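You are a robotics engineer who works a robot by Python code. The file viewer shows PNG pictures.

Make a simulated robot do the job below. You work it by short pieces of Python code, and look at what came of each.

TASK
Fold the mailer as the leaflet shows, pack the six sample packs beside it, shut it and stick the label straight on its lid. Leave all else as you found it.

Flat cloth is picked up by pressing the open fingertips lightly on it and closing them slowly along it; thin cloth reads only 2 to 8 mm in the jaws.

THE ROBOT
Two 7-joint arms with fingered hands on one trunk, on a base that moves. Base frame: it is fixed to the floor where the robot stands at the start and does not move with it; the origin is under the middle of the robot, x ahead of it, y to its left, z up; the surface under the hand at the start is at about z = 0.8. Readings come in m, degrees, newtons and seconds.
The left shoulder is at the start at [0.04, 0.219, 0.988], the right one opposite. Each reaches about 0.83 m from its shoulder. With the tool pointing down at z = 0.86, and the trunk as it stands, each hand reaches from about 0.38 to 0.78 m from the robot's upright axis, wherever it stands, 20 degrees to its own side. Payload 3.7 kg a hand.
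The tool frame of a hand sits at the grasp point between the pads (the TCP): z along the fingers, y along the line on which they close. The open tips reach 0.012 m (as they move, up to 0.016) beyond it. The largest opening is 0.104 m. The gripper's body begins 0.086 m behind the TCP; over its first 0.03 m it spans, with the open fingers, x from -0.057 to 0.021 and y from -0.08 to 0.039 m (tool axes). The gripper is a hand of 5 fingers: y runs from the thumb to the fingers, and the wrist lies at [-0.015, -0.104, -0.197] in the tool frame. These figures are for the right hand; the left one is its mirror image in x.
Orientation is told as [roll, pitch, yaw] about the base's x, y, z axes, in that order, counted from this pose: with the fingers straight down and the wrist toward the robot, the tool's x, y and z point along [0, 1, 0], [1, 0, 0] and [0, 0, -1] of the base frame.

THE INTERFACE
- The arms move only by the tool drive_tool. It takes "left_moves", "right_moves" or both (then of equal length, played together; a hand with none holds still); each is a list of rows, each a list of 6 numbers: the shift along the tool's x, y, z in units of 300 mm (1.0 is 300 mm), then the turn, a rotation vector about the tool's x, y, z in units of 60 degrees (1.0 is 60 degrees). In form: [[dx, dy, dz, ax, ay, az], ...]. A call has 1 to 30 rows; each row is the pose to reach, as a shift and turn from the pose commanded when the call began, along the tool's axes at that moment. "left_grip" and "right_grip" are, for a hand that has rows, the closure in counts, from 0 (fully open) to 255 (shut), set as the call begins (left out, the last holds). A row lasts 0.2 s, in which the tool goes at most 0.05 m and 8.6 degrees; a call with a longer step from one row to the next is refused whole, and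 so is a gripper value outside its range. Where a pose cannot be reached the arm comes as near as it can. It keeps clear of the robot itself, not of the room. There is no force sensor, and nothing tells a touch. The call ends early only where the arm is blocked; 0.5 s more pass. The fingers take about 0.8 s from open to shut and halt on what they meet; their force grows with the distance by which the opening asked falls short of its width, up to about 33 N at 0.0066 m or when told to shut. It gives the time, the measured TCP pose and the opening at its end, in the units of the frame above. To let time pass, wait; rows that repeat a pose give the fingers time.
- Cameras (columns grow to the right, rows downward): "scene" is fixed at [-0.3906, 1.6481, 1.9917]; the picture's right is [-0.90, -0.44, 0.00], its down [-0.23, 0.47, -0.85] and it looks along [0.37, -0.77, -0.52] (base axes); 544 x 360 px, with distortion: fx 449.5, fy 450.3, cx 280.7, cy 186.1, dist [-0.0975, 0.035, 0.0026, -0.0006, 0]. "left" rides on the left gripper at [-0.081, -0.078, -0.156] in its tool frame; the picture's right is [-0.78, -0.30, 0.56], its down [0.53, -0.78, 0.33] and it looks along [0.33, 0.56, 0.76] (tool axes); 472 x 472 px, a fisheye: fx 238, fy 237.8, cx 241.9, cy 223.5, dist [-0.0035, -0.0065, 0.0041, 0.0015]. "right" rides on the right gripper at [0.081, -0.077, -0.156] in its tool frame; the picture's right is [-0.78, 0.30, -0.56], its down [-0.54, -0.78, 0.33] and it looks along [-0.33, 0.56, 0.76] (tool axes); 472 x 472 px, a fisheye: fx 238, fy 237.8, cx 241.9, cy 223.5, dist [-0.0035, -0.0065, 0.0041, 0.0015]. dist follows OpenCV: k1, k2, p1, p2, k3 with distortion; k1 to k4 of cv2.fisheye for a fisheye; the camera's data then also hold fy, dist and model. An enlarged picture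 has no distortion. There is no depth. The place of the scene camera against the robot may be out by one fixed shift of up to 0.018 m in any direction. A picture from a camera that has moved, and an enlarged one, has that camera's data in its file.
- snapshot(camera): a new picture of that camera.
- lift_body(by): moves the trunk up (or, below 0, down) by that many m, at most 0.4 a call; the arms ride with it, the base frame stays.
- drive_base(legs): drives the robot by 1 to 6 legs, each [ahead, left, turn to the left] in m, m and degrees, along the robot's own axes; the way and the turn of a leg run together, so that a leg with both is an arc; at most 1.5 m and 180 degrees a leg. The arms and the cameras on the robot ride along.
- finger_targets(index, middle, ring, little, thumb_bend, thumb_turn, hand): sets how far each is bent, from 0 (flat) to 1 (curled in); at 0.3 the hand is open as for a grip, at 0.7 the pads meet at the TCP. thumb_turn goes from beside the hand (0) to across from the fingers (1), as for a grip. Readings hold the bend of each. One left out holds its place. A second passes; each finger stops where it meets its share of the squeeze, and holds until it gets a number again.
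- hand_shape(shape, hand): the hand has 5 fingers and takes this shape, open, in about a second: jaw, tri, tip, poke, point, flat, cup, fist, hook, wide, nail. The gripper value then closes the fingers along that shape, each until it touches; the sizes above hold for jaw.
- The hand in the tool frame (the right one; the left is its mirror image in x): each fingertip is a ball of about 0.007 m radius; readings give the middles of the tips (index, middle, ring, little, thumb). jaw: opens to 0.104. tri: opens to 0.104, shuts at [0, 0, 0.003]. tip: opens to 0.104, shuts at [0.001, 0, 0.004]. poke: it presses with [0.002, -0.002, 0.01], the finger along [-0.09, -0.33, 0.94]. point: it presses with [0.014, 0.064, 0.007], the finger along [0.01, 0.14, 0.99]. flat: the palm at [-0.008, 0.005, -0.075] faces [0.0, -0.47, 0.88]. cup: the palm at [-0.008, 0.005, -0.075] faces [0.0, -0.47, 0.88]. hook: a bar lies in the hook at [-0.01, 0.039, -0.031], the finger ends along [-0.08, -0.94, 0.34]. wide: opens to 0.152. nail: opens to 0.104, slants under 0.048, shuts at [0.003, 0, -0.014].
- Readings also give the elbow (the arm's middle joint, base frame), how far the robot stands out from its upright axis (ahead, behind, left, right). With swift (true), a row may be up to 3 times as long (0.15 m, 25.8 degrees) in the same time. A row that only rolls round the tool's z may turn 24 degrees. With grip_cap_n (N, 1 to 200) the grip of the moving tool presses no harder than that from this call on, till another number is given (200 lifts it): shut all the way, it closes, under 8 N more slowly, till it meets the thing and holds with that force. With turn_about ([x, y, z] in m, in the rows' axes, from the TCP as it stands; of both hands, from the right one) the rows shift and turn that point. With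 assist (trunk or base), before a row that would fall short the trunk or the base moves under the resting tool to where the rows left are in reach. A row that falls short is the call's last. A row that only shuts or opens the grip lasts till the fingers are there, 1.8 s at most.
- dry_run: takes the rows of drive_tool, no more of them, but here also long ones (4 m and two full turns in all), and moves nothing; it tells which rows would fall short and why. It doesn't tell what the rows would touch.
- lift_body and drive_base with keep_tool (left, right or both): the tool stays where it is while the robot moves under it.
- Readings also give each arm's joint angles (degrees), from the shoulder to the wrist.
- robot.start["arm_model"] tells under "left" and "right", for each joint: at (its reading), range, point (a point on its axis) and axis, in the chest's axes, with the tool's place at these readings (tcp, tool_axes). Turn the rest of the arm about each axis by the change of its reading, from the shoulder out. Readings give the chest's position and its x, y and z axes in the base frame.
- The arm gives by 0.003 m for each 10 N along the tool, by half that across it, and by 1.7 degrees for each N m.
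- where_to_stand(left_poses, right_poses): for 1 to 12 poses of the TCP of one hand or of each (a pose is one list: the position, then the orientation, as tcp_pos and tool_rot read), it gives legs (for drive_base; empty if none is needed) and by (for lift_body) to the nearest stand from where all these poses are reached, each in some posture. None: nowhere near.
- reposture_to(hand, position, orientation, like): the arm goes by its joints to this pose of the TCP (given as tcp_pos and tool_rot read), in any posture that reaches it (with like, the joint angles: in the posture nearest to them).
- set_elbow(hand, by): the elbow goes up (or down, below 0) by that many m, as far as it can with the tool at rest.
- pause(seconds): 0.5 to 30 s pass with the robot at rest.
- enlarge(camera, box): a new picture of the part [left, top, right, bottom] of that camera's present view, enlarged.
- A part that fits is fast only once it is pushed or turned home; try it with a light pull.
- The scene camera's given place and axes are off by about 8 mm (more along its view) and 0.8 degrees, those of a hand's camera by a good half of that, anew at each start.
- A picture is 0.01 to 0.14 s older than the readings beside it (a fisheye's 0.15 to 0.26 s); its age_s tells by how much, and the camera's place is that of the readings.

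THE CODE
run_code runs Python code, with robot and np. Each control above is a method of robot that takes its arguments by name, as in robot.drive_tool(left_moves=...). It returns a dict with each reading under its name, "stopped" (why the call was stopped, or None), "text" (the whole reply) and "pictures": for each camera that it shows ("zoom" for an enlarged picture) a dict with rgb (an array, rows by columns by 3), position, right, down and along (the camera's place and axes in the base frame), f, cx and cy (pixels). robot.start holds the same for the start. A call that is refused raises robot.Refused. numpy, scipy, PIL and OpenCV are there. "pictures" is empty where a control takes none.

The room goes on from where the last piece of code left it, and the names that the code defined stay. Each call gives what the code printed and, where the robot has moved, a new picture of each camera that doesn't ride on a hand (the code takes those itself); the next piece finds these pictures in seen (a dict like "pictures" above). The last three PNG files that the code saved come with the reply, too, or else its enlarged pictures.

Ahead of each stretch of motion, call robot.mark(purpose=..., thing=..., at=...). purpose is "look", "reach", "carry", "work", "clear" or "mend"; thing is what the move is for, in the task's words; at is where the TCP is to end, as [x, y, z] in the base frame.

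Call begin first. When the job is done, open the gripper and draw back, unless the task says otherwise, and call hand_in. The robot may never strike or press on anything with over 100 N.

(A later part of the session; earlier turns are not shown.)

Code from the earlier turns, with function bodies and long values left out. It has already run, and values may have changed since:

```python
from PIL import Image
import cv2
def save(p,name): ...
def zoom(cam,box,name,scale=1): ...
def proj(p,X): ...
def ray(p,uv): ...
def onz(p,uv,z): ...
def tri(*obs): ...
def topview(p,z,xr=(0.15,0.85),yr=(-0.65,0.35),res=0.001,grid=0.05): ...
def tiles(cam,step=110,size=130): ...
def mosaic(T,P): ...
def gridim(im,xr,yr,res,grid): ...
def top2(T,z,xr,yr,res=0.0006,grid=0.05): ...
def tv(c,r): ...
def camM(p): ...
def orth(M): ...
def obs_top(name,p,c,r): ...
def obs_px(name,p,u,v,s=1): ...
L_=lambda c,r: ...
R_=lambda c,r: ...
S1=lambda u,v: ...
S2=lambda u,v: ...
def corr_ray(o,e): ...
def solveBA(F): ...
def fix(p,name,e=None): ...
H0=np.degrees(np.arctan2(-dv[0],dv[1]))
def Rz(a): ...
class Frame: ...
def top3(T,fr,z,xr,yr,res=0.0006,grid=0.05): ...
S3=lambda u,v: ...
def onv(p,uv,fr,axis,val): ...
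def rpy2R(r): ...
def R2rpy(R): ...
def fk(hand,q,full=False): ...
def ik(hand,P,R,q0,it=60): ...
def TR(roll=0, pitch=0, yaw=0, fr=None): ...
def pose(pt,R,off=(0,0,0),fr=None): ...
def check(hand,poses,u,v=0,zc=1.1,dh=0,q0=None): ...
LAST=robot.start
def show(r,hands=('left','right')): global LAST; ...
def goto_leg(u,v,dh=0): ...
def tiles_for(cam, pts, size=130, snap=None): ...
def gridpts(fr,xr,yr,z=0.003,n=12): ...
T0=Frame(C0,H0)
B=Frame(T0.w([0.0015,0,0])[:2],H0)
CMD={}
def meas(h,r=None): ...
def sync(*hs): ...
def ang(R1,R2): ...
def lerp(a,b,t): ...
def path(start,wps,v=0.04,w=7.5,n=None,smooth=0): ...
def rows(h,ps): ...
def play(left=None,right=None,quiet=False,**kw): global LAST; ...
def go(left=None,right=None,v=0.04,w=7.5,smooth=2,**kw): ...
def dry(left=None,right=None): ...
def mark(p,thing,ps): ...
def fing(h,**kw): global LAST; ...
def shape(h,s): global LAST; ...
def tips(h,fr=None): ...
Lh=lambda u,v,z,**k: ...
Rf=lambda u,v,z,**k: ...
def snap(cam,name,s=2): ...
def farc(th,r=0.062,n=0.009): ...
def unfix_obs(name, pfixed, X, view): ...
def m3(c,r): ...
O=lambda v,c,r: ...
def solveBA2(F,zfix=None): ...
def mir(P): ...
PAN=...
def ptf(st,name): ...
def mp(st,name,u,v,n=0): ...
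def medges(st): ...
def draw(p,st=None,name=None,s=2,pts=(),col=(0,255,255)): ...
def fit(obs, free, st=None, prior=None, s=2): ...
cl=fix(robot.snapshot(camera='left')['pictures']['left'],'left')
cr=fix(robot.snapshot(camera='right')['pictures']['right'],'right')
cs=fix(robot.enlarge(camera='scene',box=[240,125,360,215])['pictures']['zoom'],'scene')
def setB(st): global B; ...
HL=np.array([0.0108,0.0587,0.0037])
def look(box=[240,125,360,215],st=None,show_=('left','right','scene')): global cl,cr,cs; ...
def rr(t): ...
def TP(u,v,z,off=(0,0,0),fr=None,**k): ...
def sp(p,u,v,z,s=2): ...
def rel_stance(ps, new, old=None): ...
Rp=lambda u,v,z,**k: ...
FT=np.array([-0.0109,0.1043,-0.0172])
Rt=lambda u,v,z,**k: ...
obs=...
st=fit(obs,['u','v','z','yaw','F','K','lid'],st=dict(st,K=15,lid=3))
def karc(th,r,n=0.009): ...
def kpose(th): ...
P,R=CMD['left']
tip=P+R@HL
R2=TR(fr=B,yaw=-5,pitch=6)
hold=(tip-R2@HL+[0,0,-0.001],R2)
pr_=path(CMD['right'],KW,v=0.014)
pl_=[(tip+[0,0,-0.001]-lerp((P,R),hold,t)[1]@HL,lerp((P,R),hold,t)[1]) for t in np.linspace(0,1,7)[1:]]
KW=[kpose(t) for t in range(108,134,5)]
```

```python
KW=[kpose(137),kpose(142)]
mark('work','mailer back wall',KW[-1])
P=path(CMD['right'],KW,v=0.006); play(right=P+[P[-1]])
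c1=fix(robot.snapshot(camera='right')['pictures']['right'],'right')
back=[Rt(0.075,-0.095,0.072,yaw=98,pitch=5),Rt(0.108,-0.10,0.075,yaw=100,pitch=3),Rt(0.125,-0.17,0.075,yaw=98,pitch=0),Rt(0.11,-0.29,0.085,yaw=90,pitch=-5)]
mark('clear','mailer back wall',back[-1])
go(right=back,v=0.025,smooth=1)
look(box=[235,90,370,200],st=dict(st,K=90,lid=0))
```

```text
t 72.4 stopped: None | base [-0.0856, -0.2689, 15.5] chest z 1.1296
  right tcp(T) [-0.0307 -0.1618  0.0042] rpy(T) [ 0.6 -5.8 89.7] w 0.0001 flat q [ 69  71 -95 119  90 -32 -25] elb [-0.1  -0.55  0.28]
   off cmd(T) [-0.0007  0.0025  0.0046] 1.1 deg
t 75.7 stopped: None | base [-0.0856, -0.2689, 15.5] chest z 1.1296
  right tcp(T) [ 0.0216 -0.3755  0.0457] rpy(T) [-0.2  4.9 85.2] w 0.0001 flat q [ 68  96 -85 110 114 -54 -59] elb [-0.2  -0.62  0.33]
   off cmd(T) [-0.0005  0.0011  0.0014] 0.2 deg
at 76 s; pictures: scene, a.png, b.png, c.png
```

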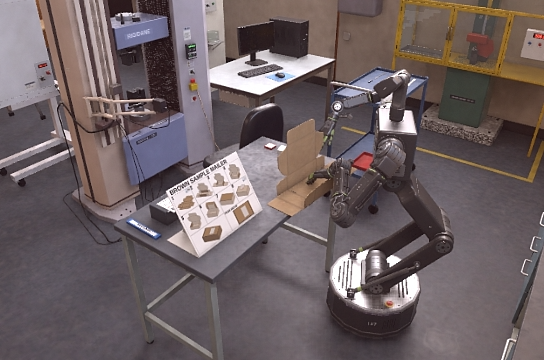

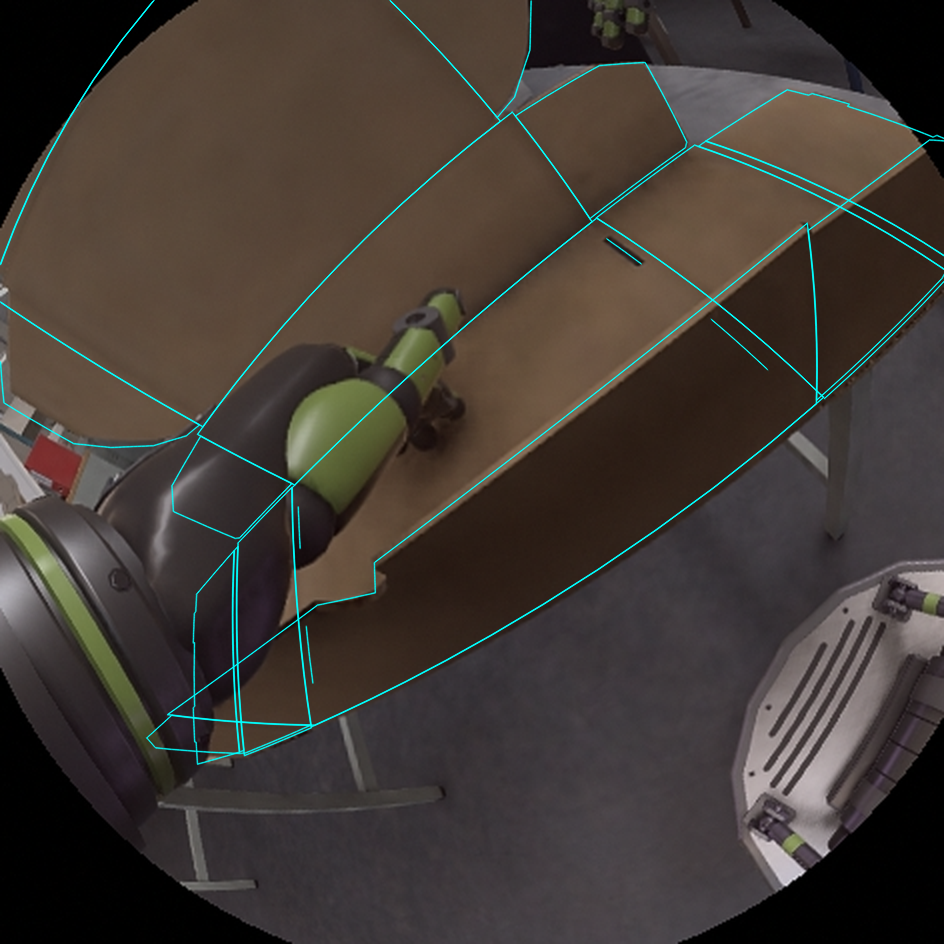

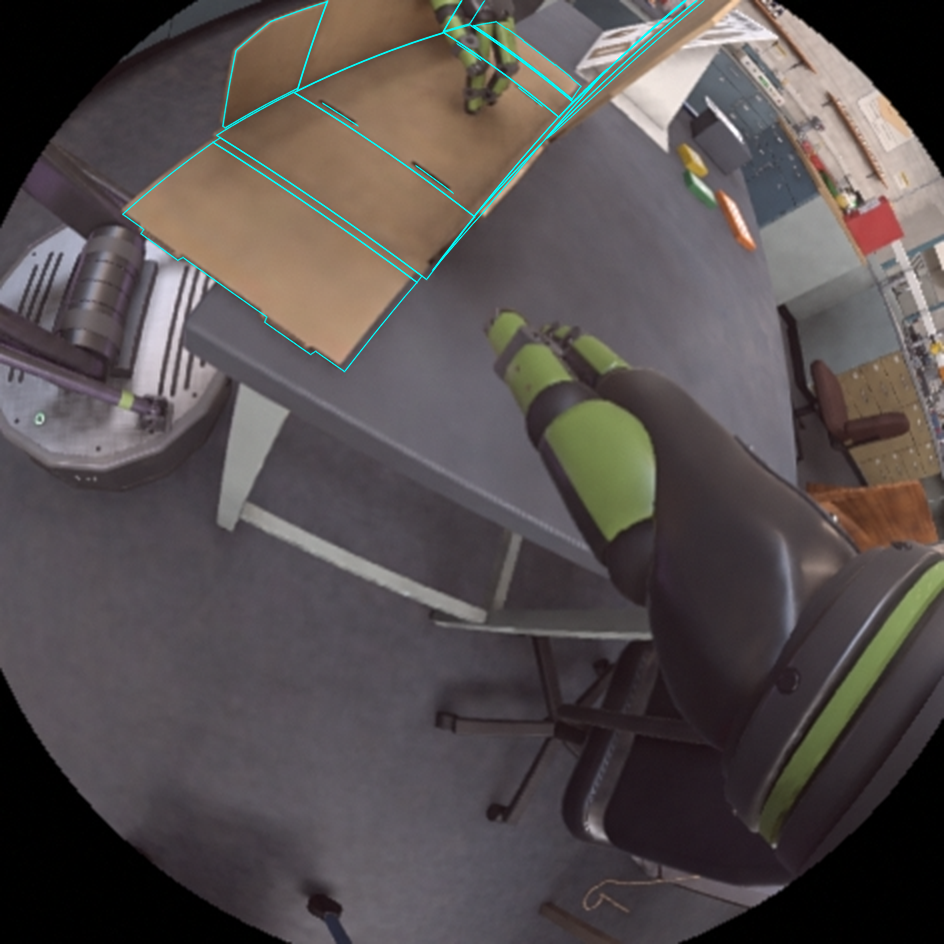

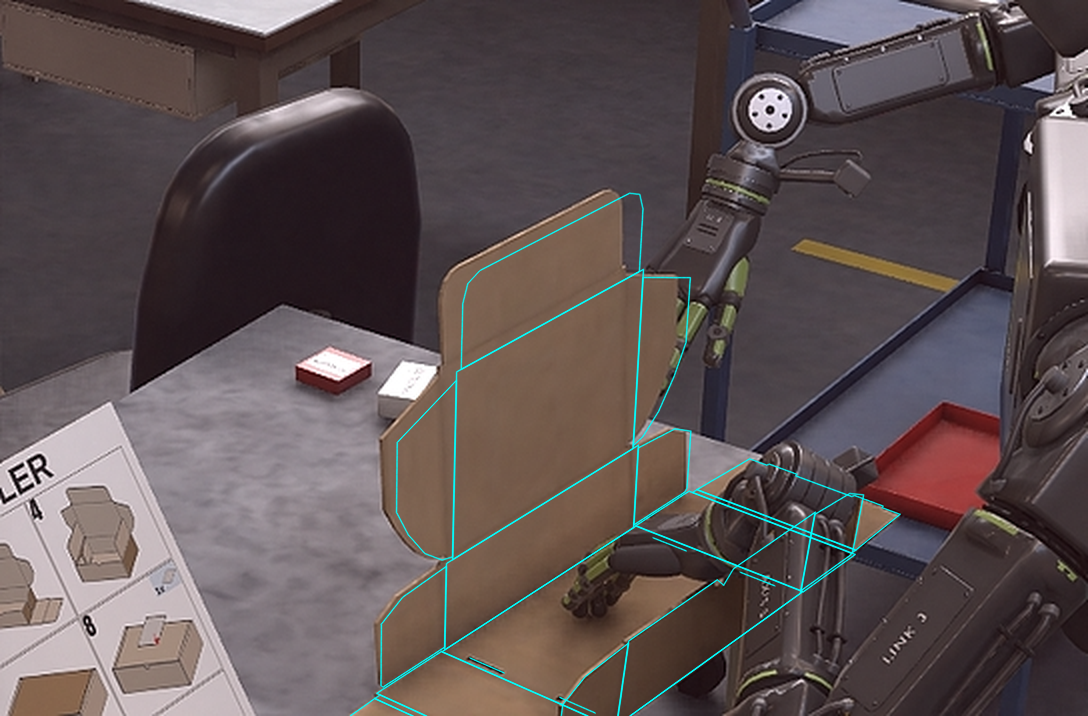

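```python
obs=[(cl,(606,238),'base',0.06,-0.122),(cl,(643,263),'base',0.0263,-0.122),(cl,(807,225),'F',-0.159,-0.1255),(cl,(643,63),'eKR',0.1415,-0.2026),(cl,(373,562),'F',-0.159,-0.011),
(cr,(414,162),'base',0.06,-0.122),(cr,(320,100),'base',-0.06,-0.122),(cr,(356,121),'base',-0.0263,-0.122),(cr,(340,365),'IR',0.0755,-0.289),(cr,(123,210),'IR',-0.0755,-0.289),(cr,(234,51),'eFR',-0.1415,-0.2026),
(cs,(466,657),'base',0.06,0.122),(cs,(503,671),'base',0.0263,0.122),(cs,(376,621),'eKL',0.1415,0.2026),(cs,(381,438),'flL',0.288,0.186),(cs,(676,276),'flR',0.288,-0.186),(cs,(628,638),'F',-0.159,0.1255),(cs,(899,514),'IR',-0.0755,-0.289)]
del obs[5]
st=fit(obs,['u','v','z','yaw','F','K','lid'],st=dict(st,K=86,lid=0)); setB(st); print(tips('left'))
MCP=np.array([[0.008,0.026,-0.068],[-0.01,0.027,-0.067],[-0.028,0.023,-0.069],[-0.044,0.016,-0.073]]); FL=[0.083,0.091,0.085,0.07]
def handsph(h,tp=None):
    sx=1 if h=='right' else -1
    tp=np.array(LAST[h+'_fingertips'] if tp is None else tp,float)*[sx,1,1]; S=[]
    for i in range(4):
        a,b=MCP[i],tp[i]; c=np.linalg.norm(b-a); bul=np.sqrt(max(FL[i]**2-c*c,0)*3/16); d=(b-a)/c; n=np.array([0,d[2],-d[1]]); n/=np.linalg.norm(n)
        for t in np.linspace(0,1,9): S.append((a+(b-a)*t+n*bul*4*t*(1-t),0.0072+0.0035*(1-t),'f%d'%i))
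    a=np.array([0.014,-0.03,-0.093]); b=tp[4]
    for t in np.linspace(0,1,10): S.append((a+(b-a)*t,0.0075+0.009*min(1,1.4*(1-t)),'th'))
    for t in np.linspace(0.15,1,6):
        for x in np.linspace(-0.042,0.008,4): S.append((np.array([x*(1-.3*t)-0.005*t,0.022-0.072*t,-0.072-0.058*t]),0.013+0.008*t,'palm'))
    S+=[(np.array([-0.015,-0.066,-0.147]),0.038,'flange'),(np.array([-0.015,-0.104,-0.197]),0.048,'wrist'),(np.array([0.086,-0.086,-0.168]),0.022,'cam'),(np.array([0.05,-0.078,-0.16]),0.012,'cam')]
    return np.array([s[0] for s in S])*[sx,1,1],np.array([s[1] for s in S]),[s[2] for s in S]
def pdist(st,name,X):
    R,t=ptf(st,name); q=(X-t)@R; poly=np.array(PAN[name][3]); a=poly; b=np.roll(poly,-1,0)
    d=q[:,None,:2]-a[None]; e=(b-a)[None]; tt=np.clip((d*e).sum(2)/(e*e).sum(2),0,1); dist=np.linalg.norm(d-tt[...,None]*e,axis=2).min(1)
    y=q[:,1:2]; cond=((a[:,1]>y)!=(b[:,1]>y))&(q[:,0:1]<(b[:,0]-a[:,0])*(y-a[:,1])/(b[:,1]-a[:,1]+1e-12)+a[:,0])
    dist[cond.sum(1)%2==1]=0
    return np.hypot(dist,q[:,2])-0.001
def clear(h,ps,st,tp=None,lim=0.008,other=True):
    C,r,nm=handsph(h,tp); X=ps[0]+C@ps[1].T; out=[]
    for name in PAN:
        d=pdist(st,name,X)-r; i=d.argmin()
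        if d[i]<lim: out.append('%s~%s %.0f'%(name,nm[i],d[i]*1000))
    q=T0.l(X); m=(q[:,0]>-0.131-r)&(q[:,1]>-0.331-r)&(q[:,1]<0.793+r)
    if m.any():
        d=(q[:,2]-r)[m]
        if d.min()<lim: out.append('table~%s %.0f'%(np.array(nm)[m][d.argmin()],d.min()*1000))
    if other is not False:
        o='left' if h=='right' else 'right'; po=meas(o) if other is True else other; C2,r2,n2=handsph(o); X2=po[0]+C2@po[1].T
        D=np.linalg.norm(X[:,None]-X2[None],axis=2)-r[:,None]-r2[None]; i,j=np.unravel_index(D.argmin(),D.shape)
        if D[i,j]<0.02: out.append('HAND %s~%s %.0f'%(nm[i],n2[j],D[i,j]*1000))
    return out
def drawhand(p,hs=('left','right'),name='a.png',s=2):
    im=draw(p,None,None,s)
    for h in hs:
        C,r,nm=handsph(h); P,R=meas(h); X=P+C@R.T
        for x,rad in zip(X,r):
            uv=(proj(p,x)+.5)*s-.5; cv2.circle(im,tuple(int(a) for a in uv),int(rad*p['f']*s/np.linalg.norm(x-p['position'])),(0,255,255),1)
    Image.fromarray(im).save(name)
z=fix(robot.enlarge(camera='scene',box=[290,100,365,190])['pictures']['zoom'],'scene'); drawhand(z,s=3)
print(clear('left',meas('left'),st))
```

```text
{'u': '-0.1050+-0.0005', 'v': '-0.0174+-0.0004', 'z': '0.0029+-0.0003', 'yaw': '-5.1+-0.1', 'F': '85.7+-0.6', 'K': '86.3+-1.1', 'lid': '-0.4+-1.8'}
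res mm [0.6 1.2 0.4 0.9 1.  1.6 2.3 1.6 0.9 1.9 2.3 1.2 0.5 1.3 2.4 2.  1.9]
[[ 0.0199 -0.0116  0.0095]
 [ 0.0168  0.0059  0.0091]
 [ 0.0246  0.0222  0.0119]
 [ 0.0192  0.0422  0.0302]
 [ 0.0076 -0.0453  0.0582]]
['base~f1 -3', 'F~th -4', 'table~f1 2']
at 76 s; pictures: a.png
```

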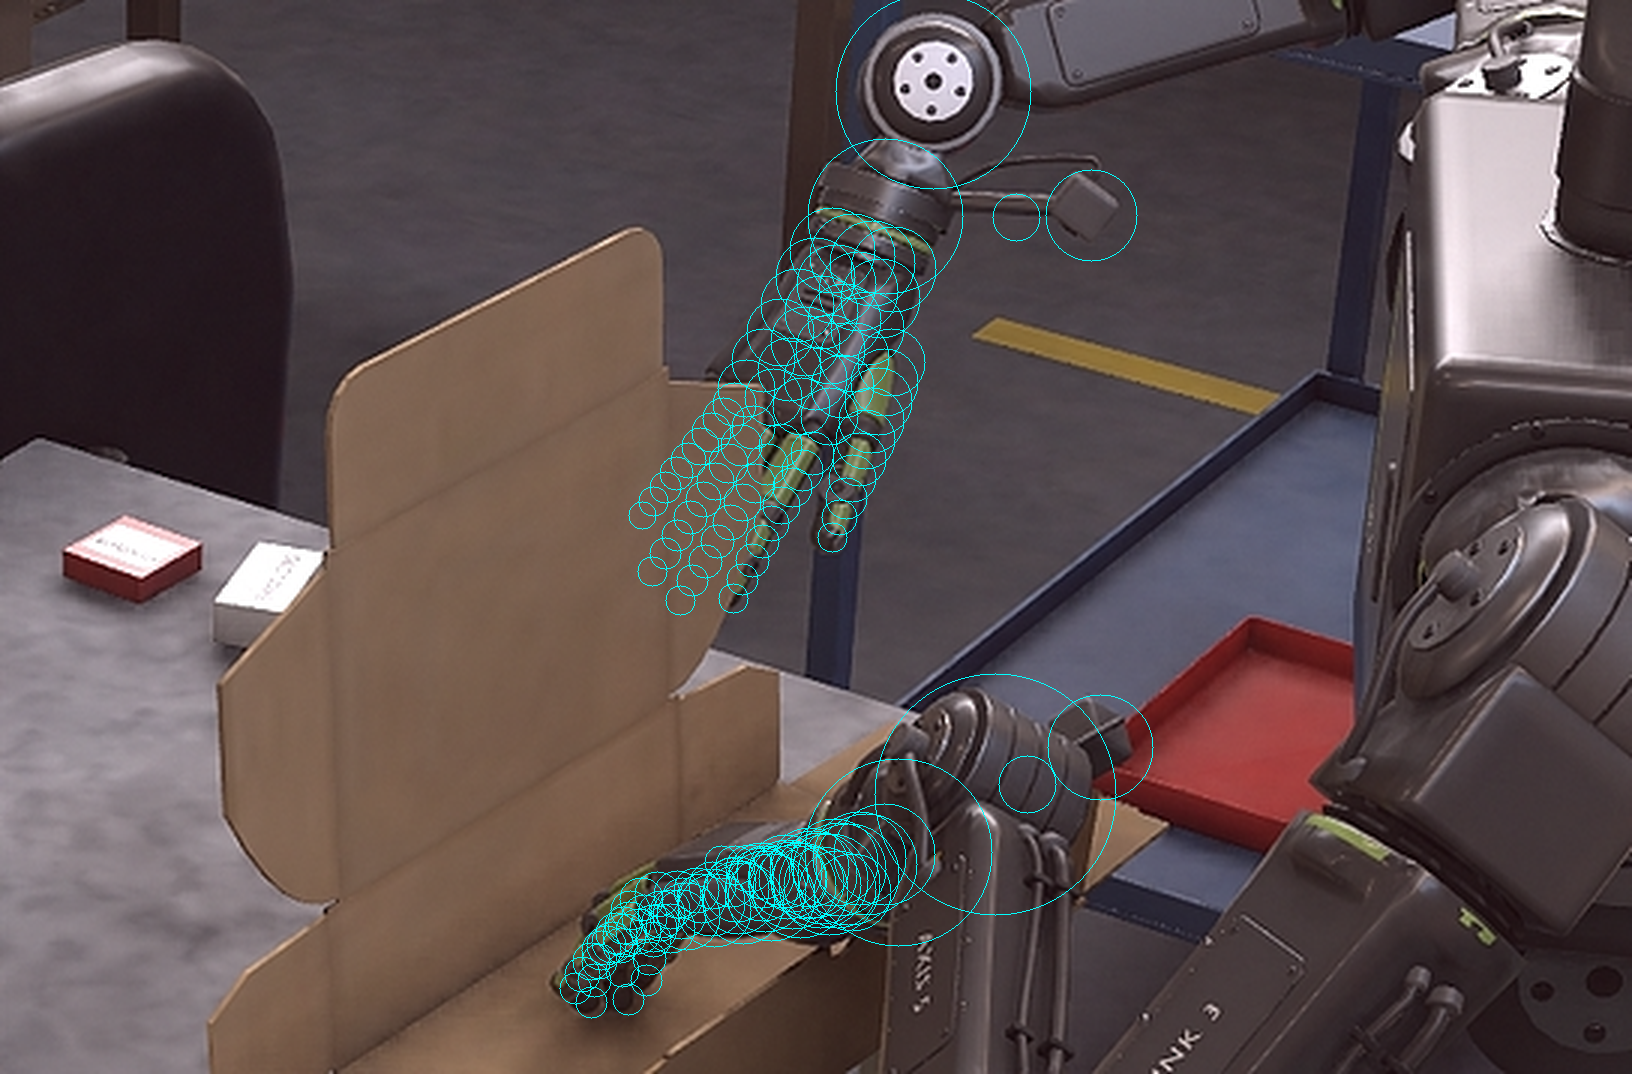

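```python
st['z']=0.0
def push(h,st,panel,uv,R,ref,fingers=(0,1,2),n=0.0078,side=-1,tp=None):
    tp=np.array(LAST[h+'_fingertips'] if tp is None else tp); Rp,t=ptf(st,panel); N=side*Rp[:,2]; c=t+Rp@np.array([*uv,0.])
    w=tp@R.T; r0=np.array(ref)@w[:len(ref)]
    m=min(N@(w[i]-r0) for i in fingers)
    return (c+N*(n-m)-r0,R)
def earR(which,th,extra=0):
    q=dict(st); q[which]=th
    if which=='eKR':
        yaw=np.interp(th,[0,60,130],[100,80,55]); k=np.interp(th,[20,110],[0,1]); ref=[1-k,k]; uv=(0.082+0.05,-0.1255-0.057); pit=np.interp(th,[0,130],[-10,-20])
    else:
        yaw=np.interp(th,[0,60,130],[35,65,100]); k=np.interp(th,[0,130],[0.8,0.7]); ref=[1-k,k]; uv=(-0.082-0.05,-0.1255-0.055); pit=np.interp(th,[0,130],[-10,-25])
    return push('right',q,which,uv,TR(fr=B,yaw=yaw,pitch=pit),ref,n=0.0078+extra),q
for th in range(0,131,26):
    ps,q=earR('eKR',th); print(th,B.l(ps[0]+ps[1]@FT),clear('right',ps,q))
st2=dict(st); st['eKR']=86
for th in range(0,131,26):
    ps,q=earR('eFR',th); print(th,B.l(ps[0]+ps[1]@FT),clear('right',ps,q))
seq=[earR('eKR',t)[0] for t in (0,40,80,130)]+[earR('eKR',80,0.03)[0]]+[earR('eFR',t)[0] for t in (0,40,80,130)]
dry(right=seq); st['eKR']=0
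```

```text
0 [ 0.1143 -0.1716  0.0425] ['eKR~f0 -0']
26 [ 0.0894 -0.174   0.0442] ['eKR~f0 -0']
52 [ 0.0624 -0.1683  0.0471] ['eKR~f0 -0']
78 [ 0.0395 -0.1489  0.0499] ['eKR~f0 -0']
104 [ 0.0284 -0.1227  0.052 ] ['eKR~f1 -0']
130 [ 0.0348 -0.0977  0.052 ] ['eKR~f1 -0']
0 [-0.1024 -0.1849  0.0459] ['eFR~f2 0']
26 [-0.0702 -0.1849  0.0481] ['eFR~f1 1']
52 [-0.0447 -0.1715  0.0499] ['eFR~f1 -0']
78 [-0.0285 -0.1491  0.0509] ['eFR~f1 -0']
104 [-0.024  -0.1216  0.0511] ['eFR~f1 -0', 'eKR~f2 3']
130 [-0.0299 -0.098   0.0505] ['eFR~f0 -0']
right hand would fall short: row 3, 4, 5, 6, 7, 8, 9 (row 3: joint 4 at its end (1 is at the shoulder); short by 0.032 m and 6.0 degrees; the last pose is in reach with the trunk moved by 0.05 m; with assist the robot looks for a place from which the rows are in reach)
right fingertips at the last pose, as now bent (base frame): [[0.2, -0.284, 0.862], [0.223, -0.278, 0.854], [0.245, -0.286, 0.861], [0.265, -0.303, 0.882], [0.17, -0.309, 0.9]]
at 76 s; pictures: scene
```

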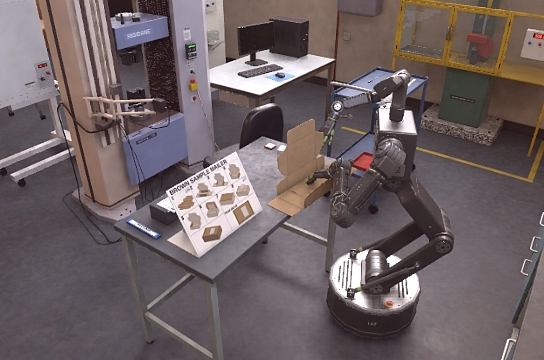

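```python
def earR(which,th,extra=0,h='right'):
    q=dict(st); q[which]=th; sg=1 if h=='right' else -1
    if which[1]=='K':
        yaw=np.interp(th,[0,60,130],[85,72,55]); k=np.interp(th,[20,110],[0,1]); ref=[1-k,k]; uv=(0.082+0.05,-sg*(0.1255+0.057)); pit=np.interp(th,[0,130],[-10,-20])
    else:
        yaw=np.interp(th,[0,60,130],[45,70,100]); k=np.interp(th,[0,130],[1.0,0.7]); ref=[1-k,k]; uv=(-0.082-0.05,-sg*(0.1255+0.057)); pit=np.interp(th,[0,130],[-10,-25])
    return push(h,q,which,uv,TR(fr=B,yaw=sg*yaw,pitch=pit),ref,n=0.0078+extra),q
def wristd(ps,h,u,v,dh,zc):
    w=ps[0]+ps[1]@np.array([-0.015*(1 if h=='right' else -1),-0.104,-0.197]); o=T0.w([u,v,0]); o[2]=zc
    return np.linalg.norm(w-(o+Rz(H0+dh)@np.array([0.039,0.219*(1 if h=='left' else -1),0])))
PR_=[earR('eKR',0)[0],earR('eKR',130)[0],earR('eFR',0)[0],earR('eFR',130)[0],Rp(-0.06,-0.23,-0.02,yaw=40),Rp(0,-0.14,0.1,yaw=80),TP(0,-0.25,0.11,yaw=90,pitch=15),TP(0,-0.125,0.03,yaw=90),TP(0.02,-0.04,0.0,(-0.01,0.059,0.004),yaw=10)]
for u,dh,zc in [(-0.55,-5,1.13),(-0.57,-5,1.13),(-0.59,-5,1.13),(-0.57,-5,1.2)]:
    print(u,zc,np.round([wristd(p,'right',u,0.025,dh,zc) for p in PR_],2))
check('right',PR_,-0.58,0.025,1.13,-5,q0=LAST['right_joint angles'])
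```

```text
-0.55 1.13 [0.54 0.37 0.22 0.4  0.3  0.4  0.46 0.43 0.33]
-0.57 1.13 [0.55 0.39 0.23 0.42 0.31 0.42 0.48 0.45 0.35]
-0.59 1.13 [0.57 0.41 0.25 0.44 0.32 0.44 0.5  0.47 0.36]
-0.57 1.2 [0.57 0.4  0.26 0.43 0.35 0.43 0.49 0.47 0.38]
   right [ 73  38 -68  53  98 -83 -74] err 0.000 0.0 elbow [-0.32 -0.4   0.26]
   right [ 77  49 -81 106  82 -75   1] err 0.000 0.0 elbow [-0.36 -0.44  0.28]
   right [ 51  88 -68 141  70 -53  12] err 0.000 0.0 elbow [-0.56 -0.51  0.32]
   right [ 83  45 -86  97  94 -82 -48] err 0.000 0.0 elbow [-0.34 -0.42  0.3 ]
   right [ 34  87 -71 126  58 -25   9] err 0.000 0.0 elbow [-0.56 -0.51  0.3 ]
   right [ 57  61 -56  99 104 -72 -50] err 0.000 0.0 elbow [-0.44 -0.48  0.25]
   right [ 53  53 -42  81 116 -85 -71] err 0.000 0.0 elbow [-0.41 -0.45  0.22]
   right [ 59  40 -62  89  95 -71 -52] err 0.000 0.0 elbow [-0.36 -0.41  0.21]
   right [ 57  30 -80 117  27 -84  72] err 0.000 0.0 elbow [-0.33 -0.36  0.18]
at 76 s; pictures: none, as the robot has not moved
```

```python
mark('reach','mailer right front ear',earR('eFR',0,0.02)[0])
c0=CMD['left']; m0=meas('left')
r=robot.drive_base(legs=[goto_leg(-0.595,0.025,-5)],keep_tool='left'); show(r); sync('right')
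print(r['text'][:200]); print((meas('left')[0]-m0[0])@T0.R, tips('left'),tips('right'))
print(T0.l(list(r['robot x, y, heading'][:2])+[0]),r['robot x, y, heading'][2]-H0)
look(box=[235,90,370,200],st=dict(st,z=0.002))
```

```text
t 80.9 stopped: None | base [-0.2028, -0.0807, -13.9] chest z 1.127
  left tcp(T) [-0.1439 -0.0133  0.0037] rpy(T) [ 0.  -7.8 -9.8] w 0.0454 fingers q [ 41  18 -66 113   5 -91  64] elb [-0.33  0.3   0.1 ]
  right tcp(T) [-0.2969 -0.4083  0.0436] rpy(T) [-0.2  4.9 55.7] w 0.0001 flat q [ 68  96 -85 110 114 -54 -59] elb [-0.61 -0.51  0.33]
time_s: 80.9
left_tcp_pos: [0.2391, -0.1858, 0.8057]
left_tool_rot: [0.0, -7.8, -19.1]
left_width: 0.0454
left_shape: fingers
left_bend: [0.3, 0.33, 0.3, 0.32, 0.34, 0.19]
left_fingertips: [[-0.0061, 
[-0.0014  0.0013 -0.0002] [[ 0.0184 -0.0102  0.0091]
 [ 0.0172  0.008   0.0105]
 [ 0.023   0.0235  0.0116]
 [ 0.0175  0.0435  0.0299]
 [ 0.0063 -0.044   0.0579]] [[-0.1191 -0.3153  0.0591]
 [-0.0942 -0.3172  0.0546]
 [-0.0786 -0.3356  0.0591]
 [-0.0696 -0.3643  0.0738]
 [-0.1624 -0.3341  0.0859]]
[-0.597   0.0189 -0.802 ] -4.587885646298258
at 81 s; pictures: scene, a.png, b.png, c.png
```

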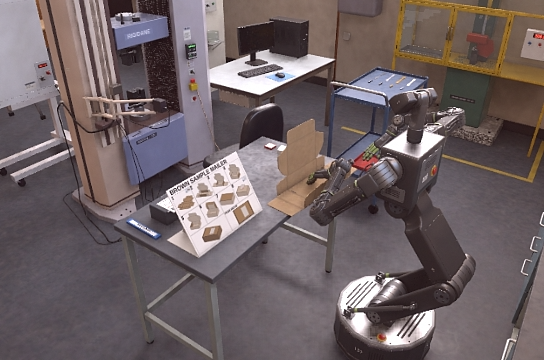

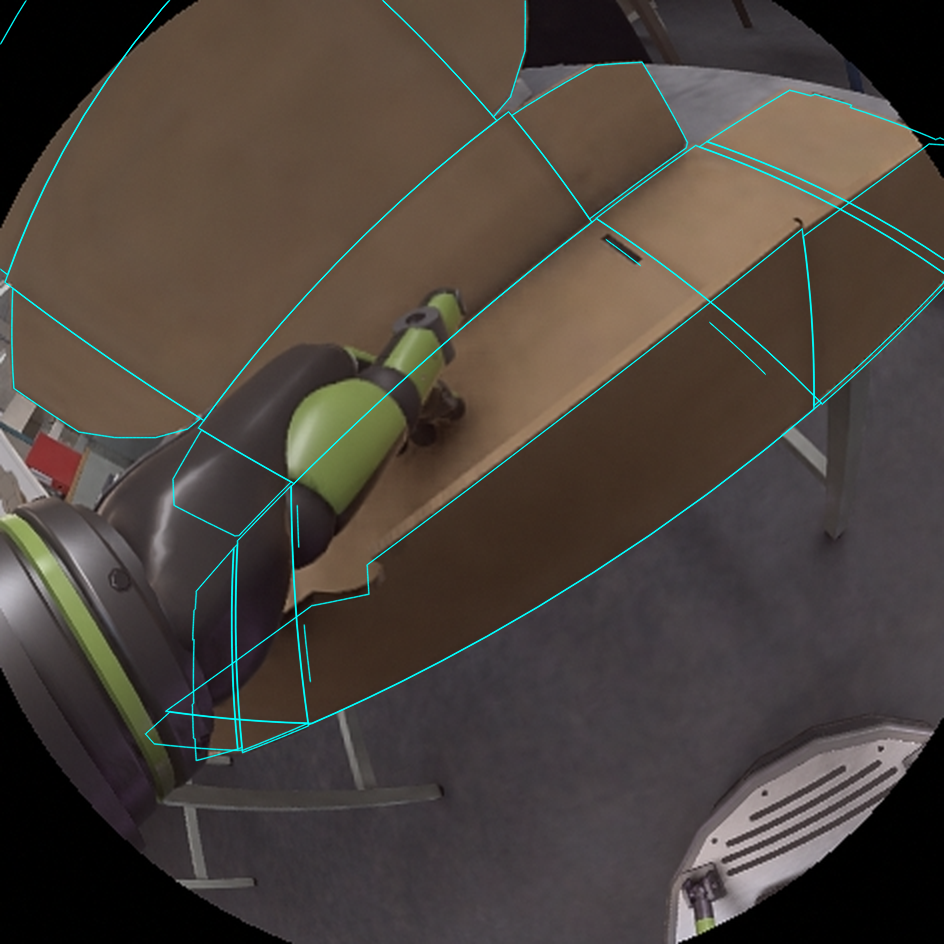

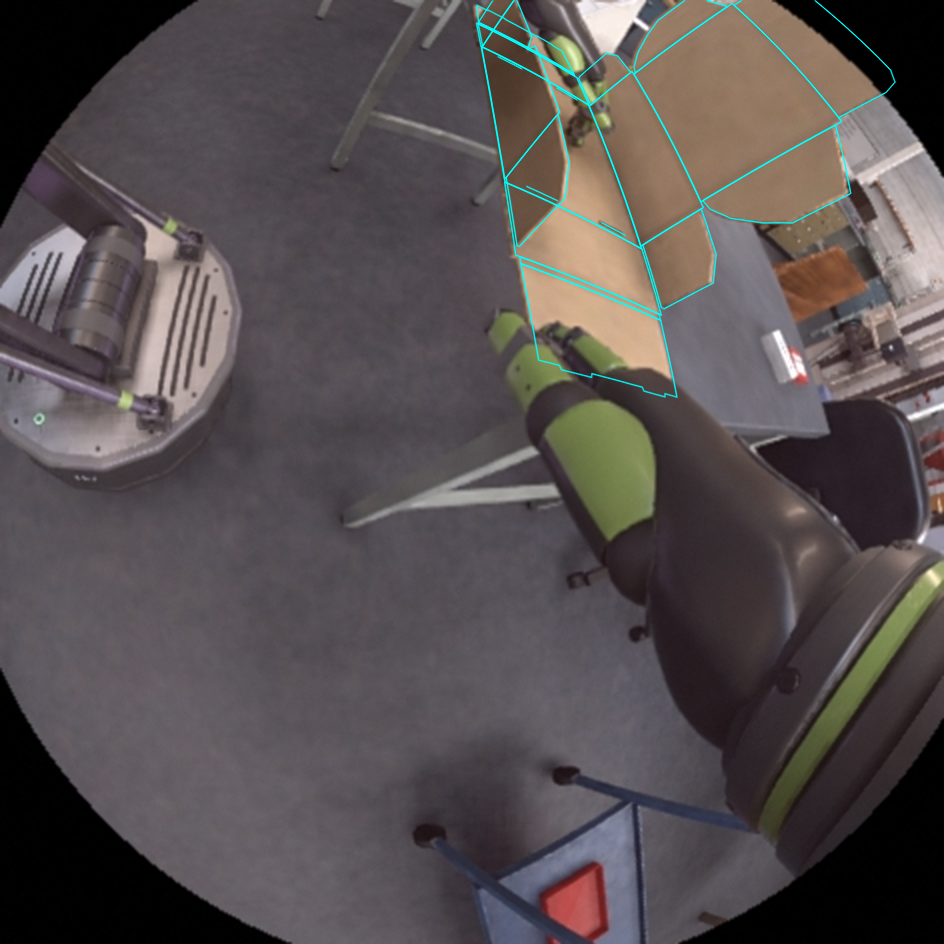

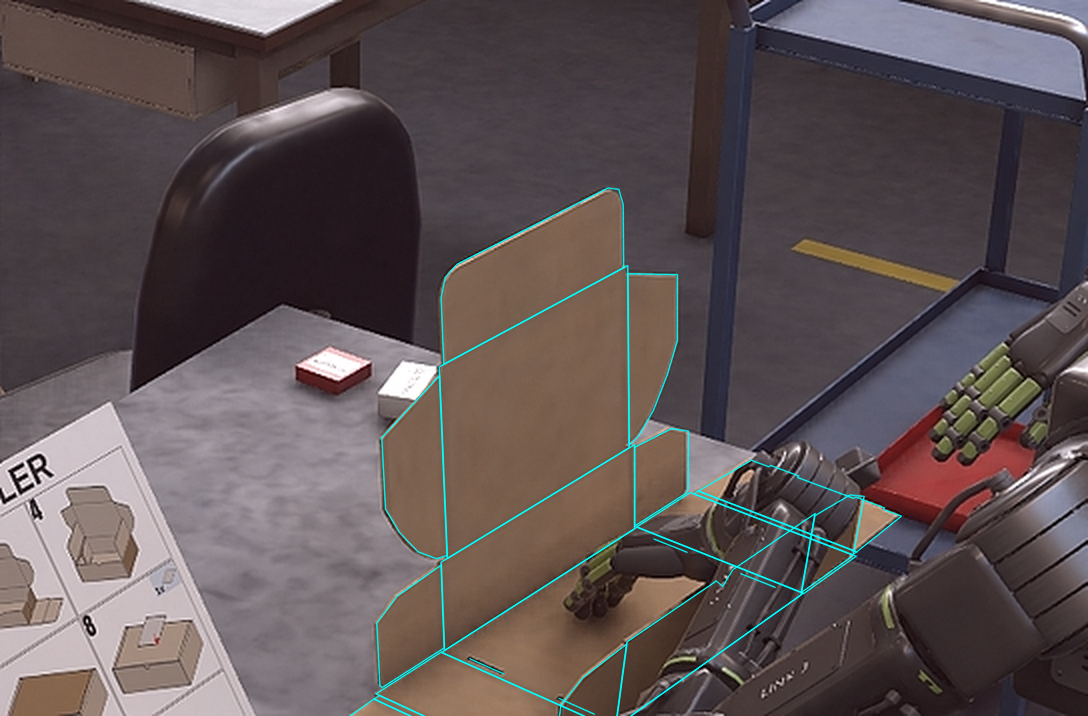

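```python
for th in (0,26,52,80,132):
    ps,q=earR('eFR',th); print(th,B.l(ps[0]+ps[1]@FT),clear('right',ps,q))
print('approach',clear('right',earR('eFR',0,0.015)[0],st))
st['eFR']=88
for th in (0,26,52,80,105,132):
    ps,q=earR('eKR',th); print(th,B.l(ps[0]+ps[1]@FT),clear('right',ps,q))
st['eFR']=0
app=earR('eFR',0,0.015)[0]
arc=[earR('eFR',t)[0] for t in range(0,133,11)]
out=[earR('eFR',105)[0],earR('eFR',80,0.004)[0],Rp(-0.01,-0.215,0.055,yaw=85,pitch=-12)]
dry(right=[app]+arc+out)
```

```text
0 [-0.106  -0.1848  0.047 ] ['eFR~f2 -0']
26 [-0.0732 -0.1857  0.0491] ['eFR~f2 1']
52 [-0.0449 -0.1712  0.0508] ['eFR~f1 -0']
80 [-0.0274 -0.1471  0.0516] ['eFR~f1 -0']
132 [-0.029  -0.0954  0.0506] ['eFR~f0 -0']
approach []
0 [ 0.1164 -0.1775  0.0425] ['eKR~f0 -2']
26 [ 0.0906 -0.1787  0.0442] ['eKR~f0 -0']
52 [ 0.0631 -0.1716  0.047 ] ['eKR~f0 -0']
80 [ 0.0382 -0.1492  0.05  ] ['eKR~f0 -0']
105 [ 0.0281 -0.1216  0.0521] ['eFR~f0 6', 'eKR~f1 -0']
132 [ 0.0359 -0.096   0.052 ] ['eKR~f1 -0']
every row is in reach
right fingertips at the last pose, as now bent (base frame): [[0.189, -0.4, 0.865], [0.214, -0.399, 0.859], [0.232, -0.413, 0.865], [0.247, -0.439, 0.881], [0.151, -0.423, 0.896]]
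at 81 s; pictures: scene
```

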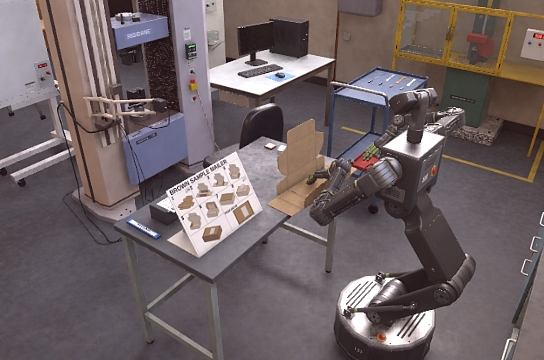

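```python
mark('reach','mailer right front ear',app)
go(right=[Rp(-0.13,-0.25,0.05,yaw=50,pitch=-8),app],v=0.03,quiet=True)
mark('work','mailer right front ear',arc[-1])
P=path(CMD['right'],arc,v=0.014); play(right=P+[P[-1]])
c1=fix(robot.snapshot(camera='left')['pictures']['left'],'left')
mark('clear','mailer right front ear',out[-1])
go(right=out,v=0.025,smooth=1)
look(st=dict(st,z=0.002,eFR=88),show_=('left','right'))
draw(c1,dict(st,z=0.002,eFR=132),'c.png');
```

```text
t 87.1 stopped: None | base [-0.2027, -0.0808, -13.9] chest z 1.1255
  right tcp(T) [-0.1438 -0.213   0.0796] rpy(T) [ 0.3 25.1 94.9] w 0.096 flat q [ 82  42 -83  93  93 -85 -49] elb [-0.35 -0.42  0.29]
   off cmd(T) [ 0.0009 -0.0009  0.0006] 0.3 deg
t 88.9 stopped: None | base [-0.2027, -0.0808, -13.9] chest z 1.127
  right tcp(T) [-0.1641 -0.3314  0.059 ] rpy(T) [ 0.2 11.9 79.8] w 0.0 flat q [ 74  62 -77  90 104 -76 -61] elb [-0.44 -0.48  0.29]
   off cmd(T) [-0.0006  0.0013 -0.0009] 0.2 deg
at 89 s; pictures: scene, a.png, b.png, c.png
```

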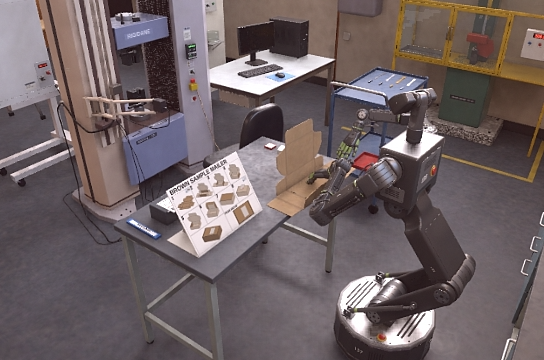

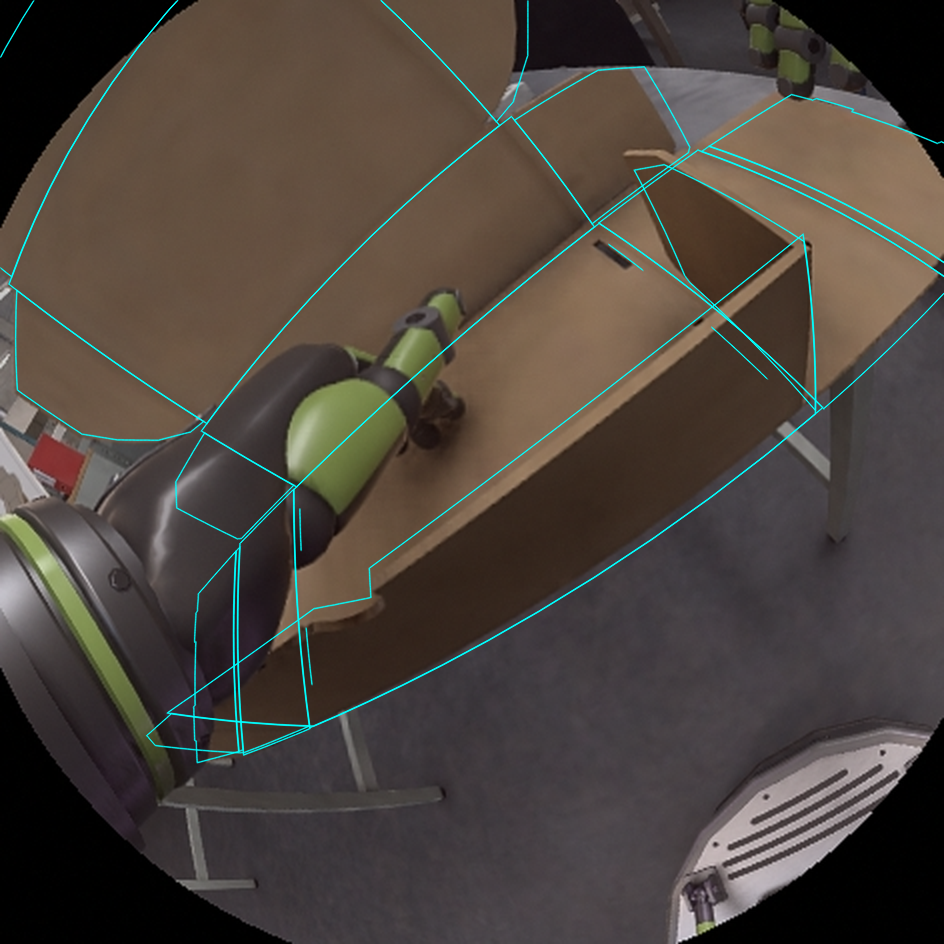

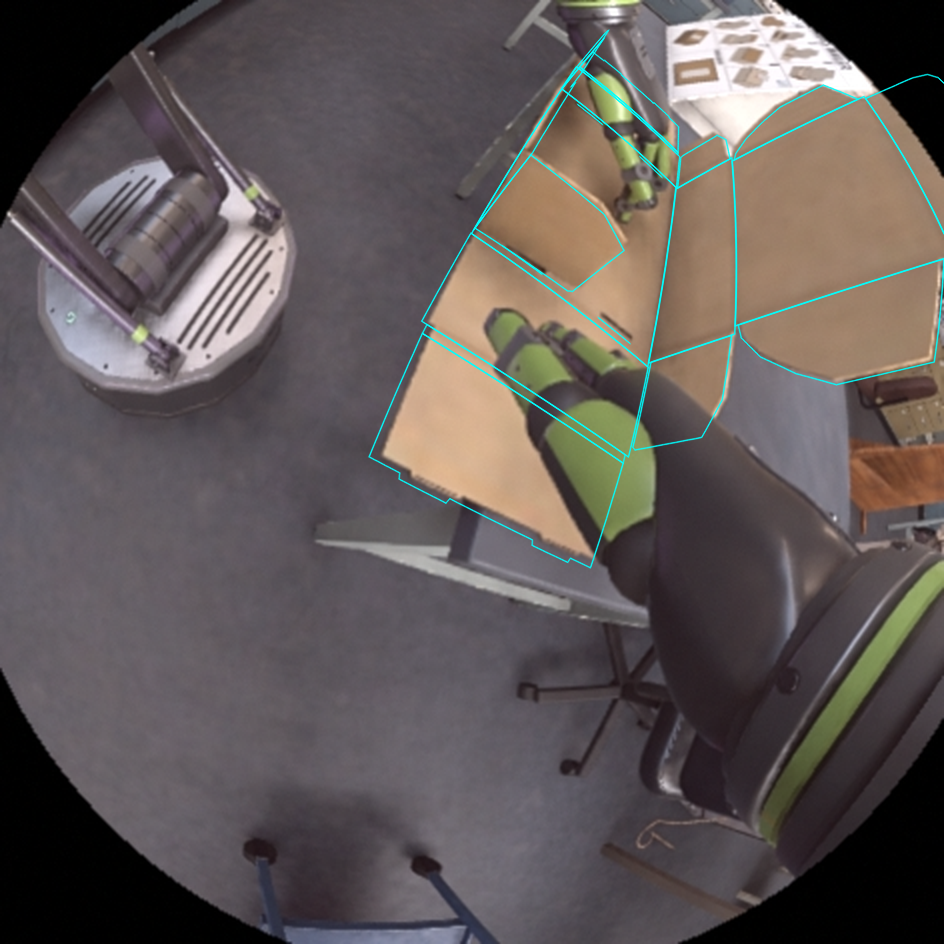

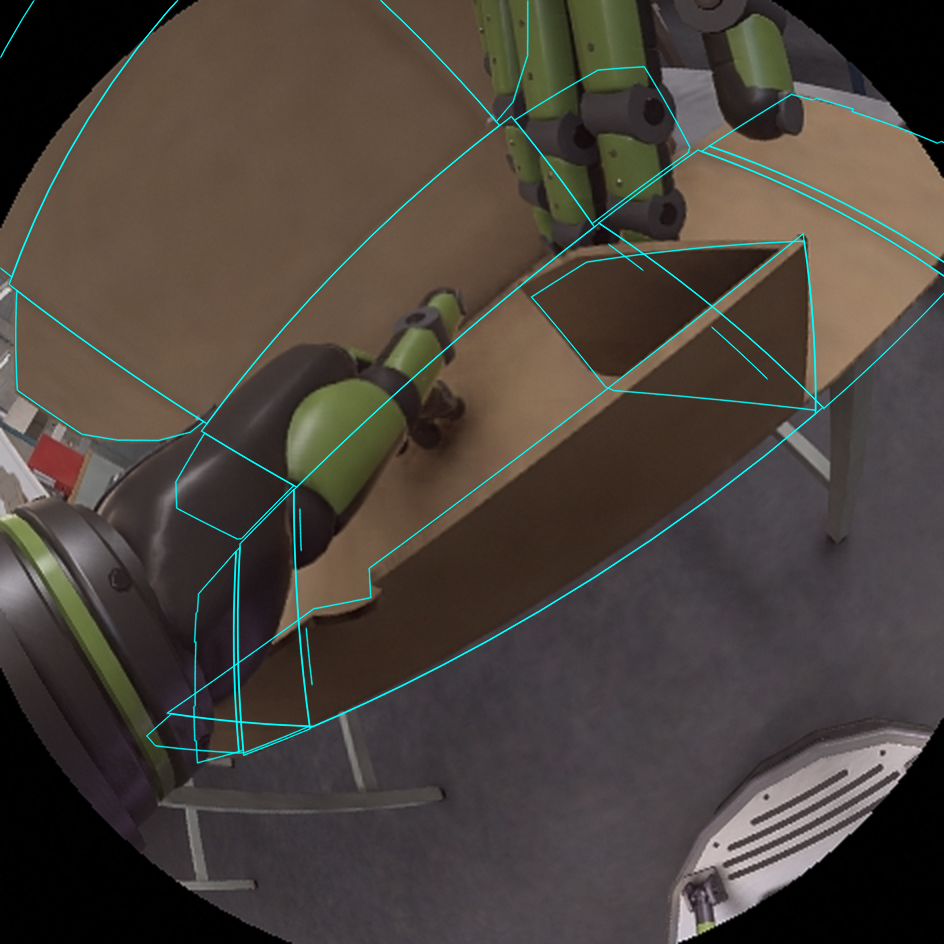

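```python
obs=[(cl,(595,243),'base',0.06,-0.122),(cl,(631,267),'base',0.0263,-0.122),(cl,(808,243),'F',-0.159,-0.1255),(cl,(629,66),'eKR',0.1415,-0.2026),(cl,(624,153),'eFR',-0.1415,-0.2026),(cl,(377,590),'F',-0.159,-0.011),(cl,(780,93),'IR',0.0755,-0.289),
(cr,(631,338),'base',0.06,-0.122),(cr,(602,315),'base',0.0263,-0.122),(cr,(383,453),'IR',-0.0755,-0.289),(cr,(627,238),'eFR',-0.1415,-0.2026),(cr,(527,151),'F',-0.159,-0.1255),(cr,(936,358),'flR',0.288,-0.186),(cr,(836,380),'flR',0.23,-0.186)]
st=fit(obs,['u','v','z','yaw','F','K','eFR'],st=dict(st,eFR=88)); ZV=st['z']; st['z']=0; setB(st); print(tips('left')); show(LAST)
draw(cs,dict(st,z=0.002),'a.png');
```

```text
{'u': '-0.1041+-0.0009', 'v': '-0.0142+-0.0004', 'z': '0.0032+-0.0004', 'yaw': '-4.1+-0.2', 'F': '80.7+-0.5', 'K': '86.5+-0.4', 'eFR': '86.9+-0.7'}
res mm [2.  1.6 0.7 2.  1.3 2.4 0.7 3.  0.4 2.7 1.4 2.7 0.5 2.2]
[[ 0.0188 -0.0148  0.0089]
 [ 0.0157  0.0021  0.0071]
 [ 0.0239  0.0188  0.0113]
 [ 0.0187  0.039   0.0295]
 [ 0.0058 -0.0483  0.0576]]
t 88.9 stopped: None | base [-0.2027, -0.0808, -13.9] chest z 1.127
  left tcp(T) [-0.1427 -0.0145  0.0029] rpy(T) [-0.1 -8.3 -9.7] w 0.0454 fingers q [ 41  18 -66 113   5 -92  64] elb [-0.33  0.3   0.1 ]
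  right tcp(T) [-0.1641 -0.3314  0.059 ] rpy(T) [ 0.2 11.9 79.8] w 0.0 flat q [ 74  62 -77  90 104 -76 -61] elb [-0.44 -0.48  0.29]
at 89 s; pictures: a.png
```

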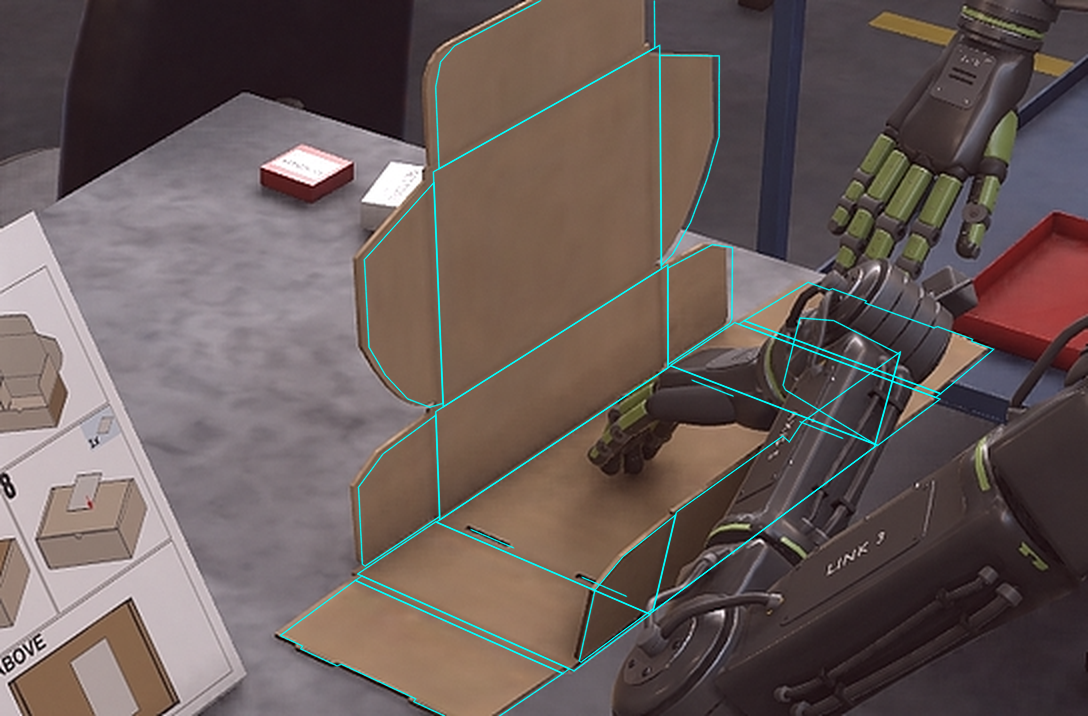

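```python
def chk(h,wps,st,v=0.015,smooth=2,lim=0.004,start=None,**k):
    for i,p in enumerate(path(start or CMD[h],wps,v=v,smooth=smooth)):
        c=clear(h,p,st,lim=lim,**k)
        if c: print(i,np.round(B.l(p[0]),3),c)
app=[Rp(0.05,-0.235,0.052,yaw=85,pitch=-10),Rp(0.135,-0.235,0.048,yaw=85,pitch=-10),earR('eKR',0,0.008)[0]]
chk('right',app,st)
arc=[earR('eKR',t)[0] for t in range(0,133,11)]
out=[earR('eKR',105)[0],earR('eKR',80,0.004)[0],Rp(0.02,-0.21,0.075,yaw=60,pitch=-12),Rp(0.0,-0.2,0.13,yaw=35,pitch=-5)]
dry(right=app+arc+out)
mark('reach','mailer right rear ear',app[-1])
go(right=app,v=0.03,quiet=True)
mark('work','mailer right rear ear',arc[-1])
P=path(CMD['right'],arc,v=0.014); play(right=P+[P[-1]])
mark('clear','mailer right rear ear',out[-1])
go(right=out,v=0.03,smooth=1)
st['eKR']=87
look(st=dict(st,z=0.002))
```

```text
right hand would fall short: row 2 (row 2: the arm is stretched; short by 0.004 m and 0.0 degrees; another posture of the arm reaches the last pose; with assist the robot looks for a place from which the rows are in reach)
right fingertips at the last pose, as now bent (base frame): [[0.216, -0.369, 0.94], [0.233, -0.387, 0.934], [0.234, -0.41, 0.939], [0.223, -0.438, 0.953], [0.171, -0.357, 0.966]]
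t 94.3 stopped: None | base [-0.2027, -0.0808, -13.9] chest z 1.1283
  right tcp(T) [-0.1502 -0.1858  0.0709] rpy(T) [ 0.2 20.1 51. ] w 0.0959 flat q [ 80  45 -83 101  83 -74  -1] elb [-0.36 -0.43  0.29]
   off cmd(T) [-0.0012 -0.0002 -0.0011] 0.2 deg
t 96.5 stopped: None | base [-0.2027, -0.0808, -13.9] chest z 1.129
  right tcp(T) [-0.2143 -0.2596  0.1241] rpy(T) [ 0.3  4.8 30.7] w 0.0959 flat q [ 78  75 -77 125  80 -62  16] elb [-0.5  -0.51  0.31]
   off cmd(T) [ 0.0001 -0.001   0.0021] 0.4 deg
at 96 s; pictures: scene, a.png, b.png, c.png
```

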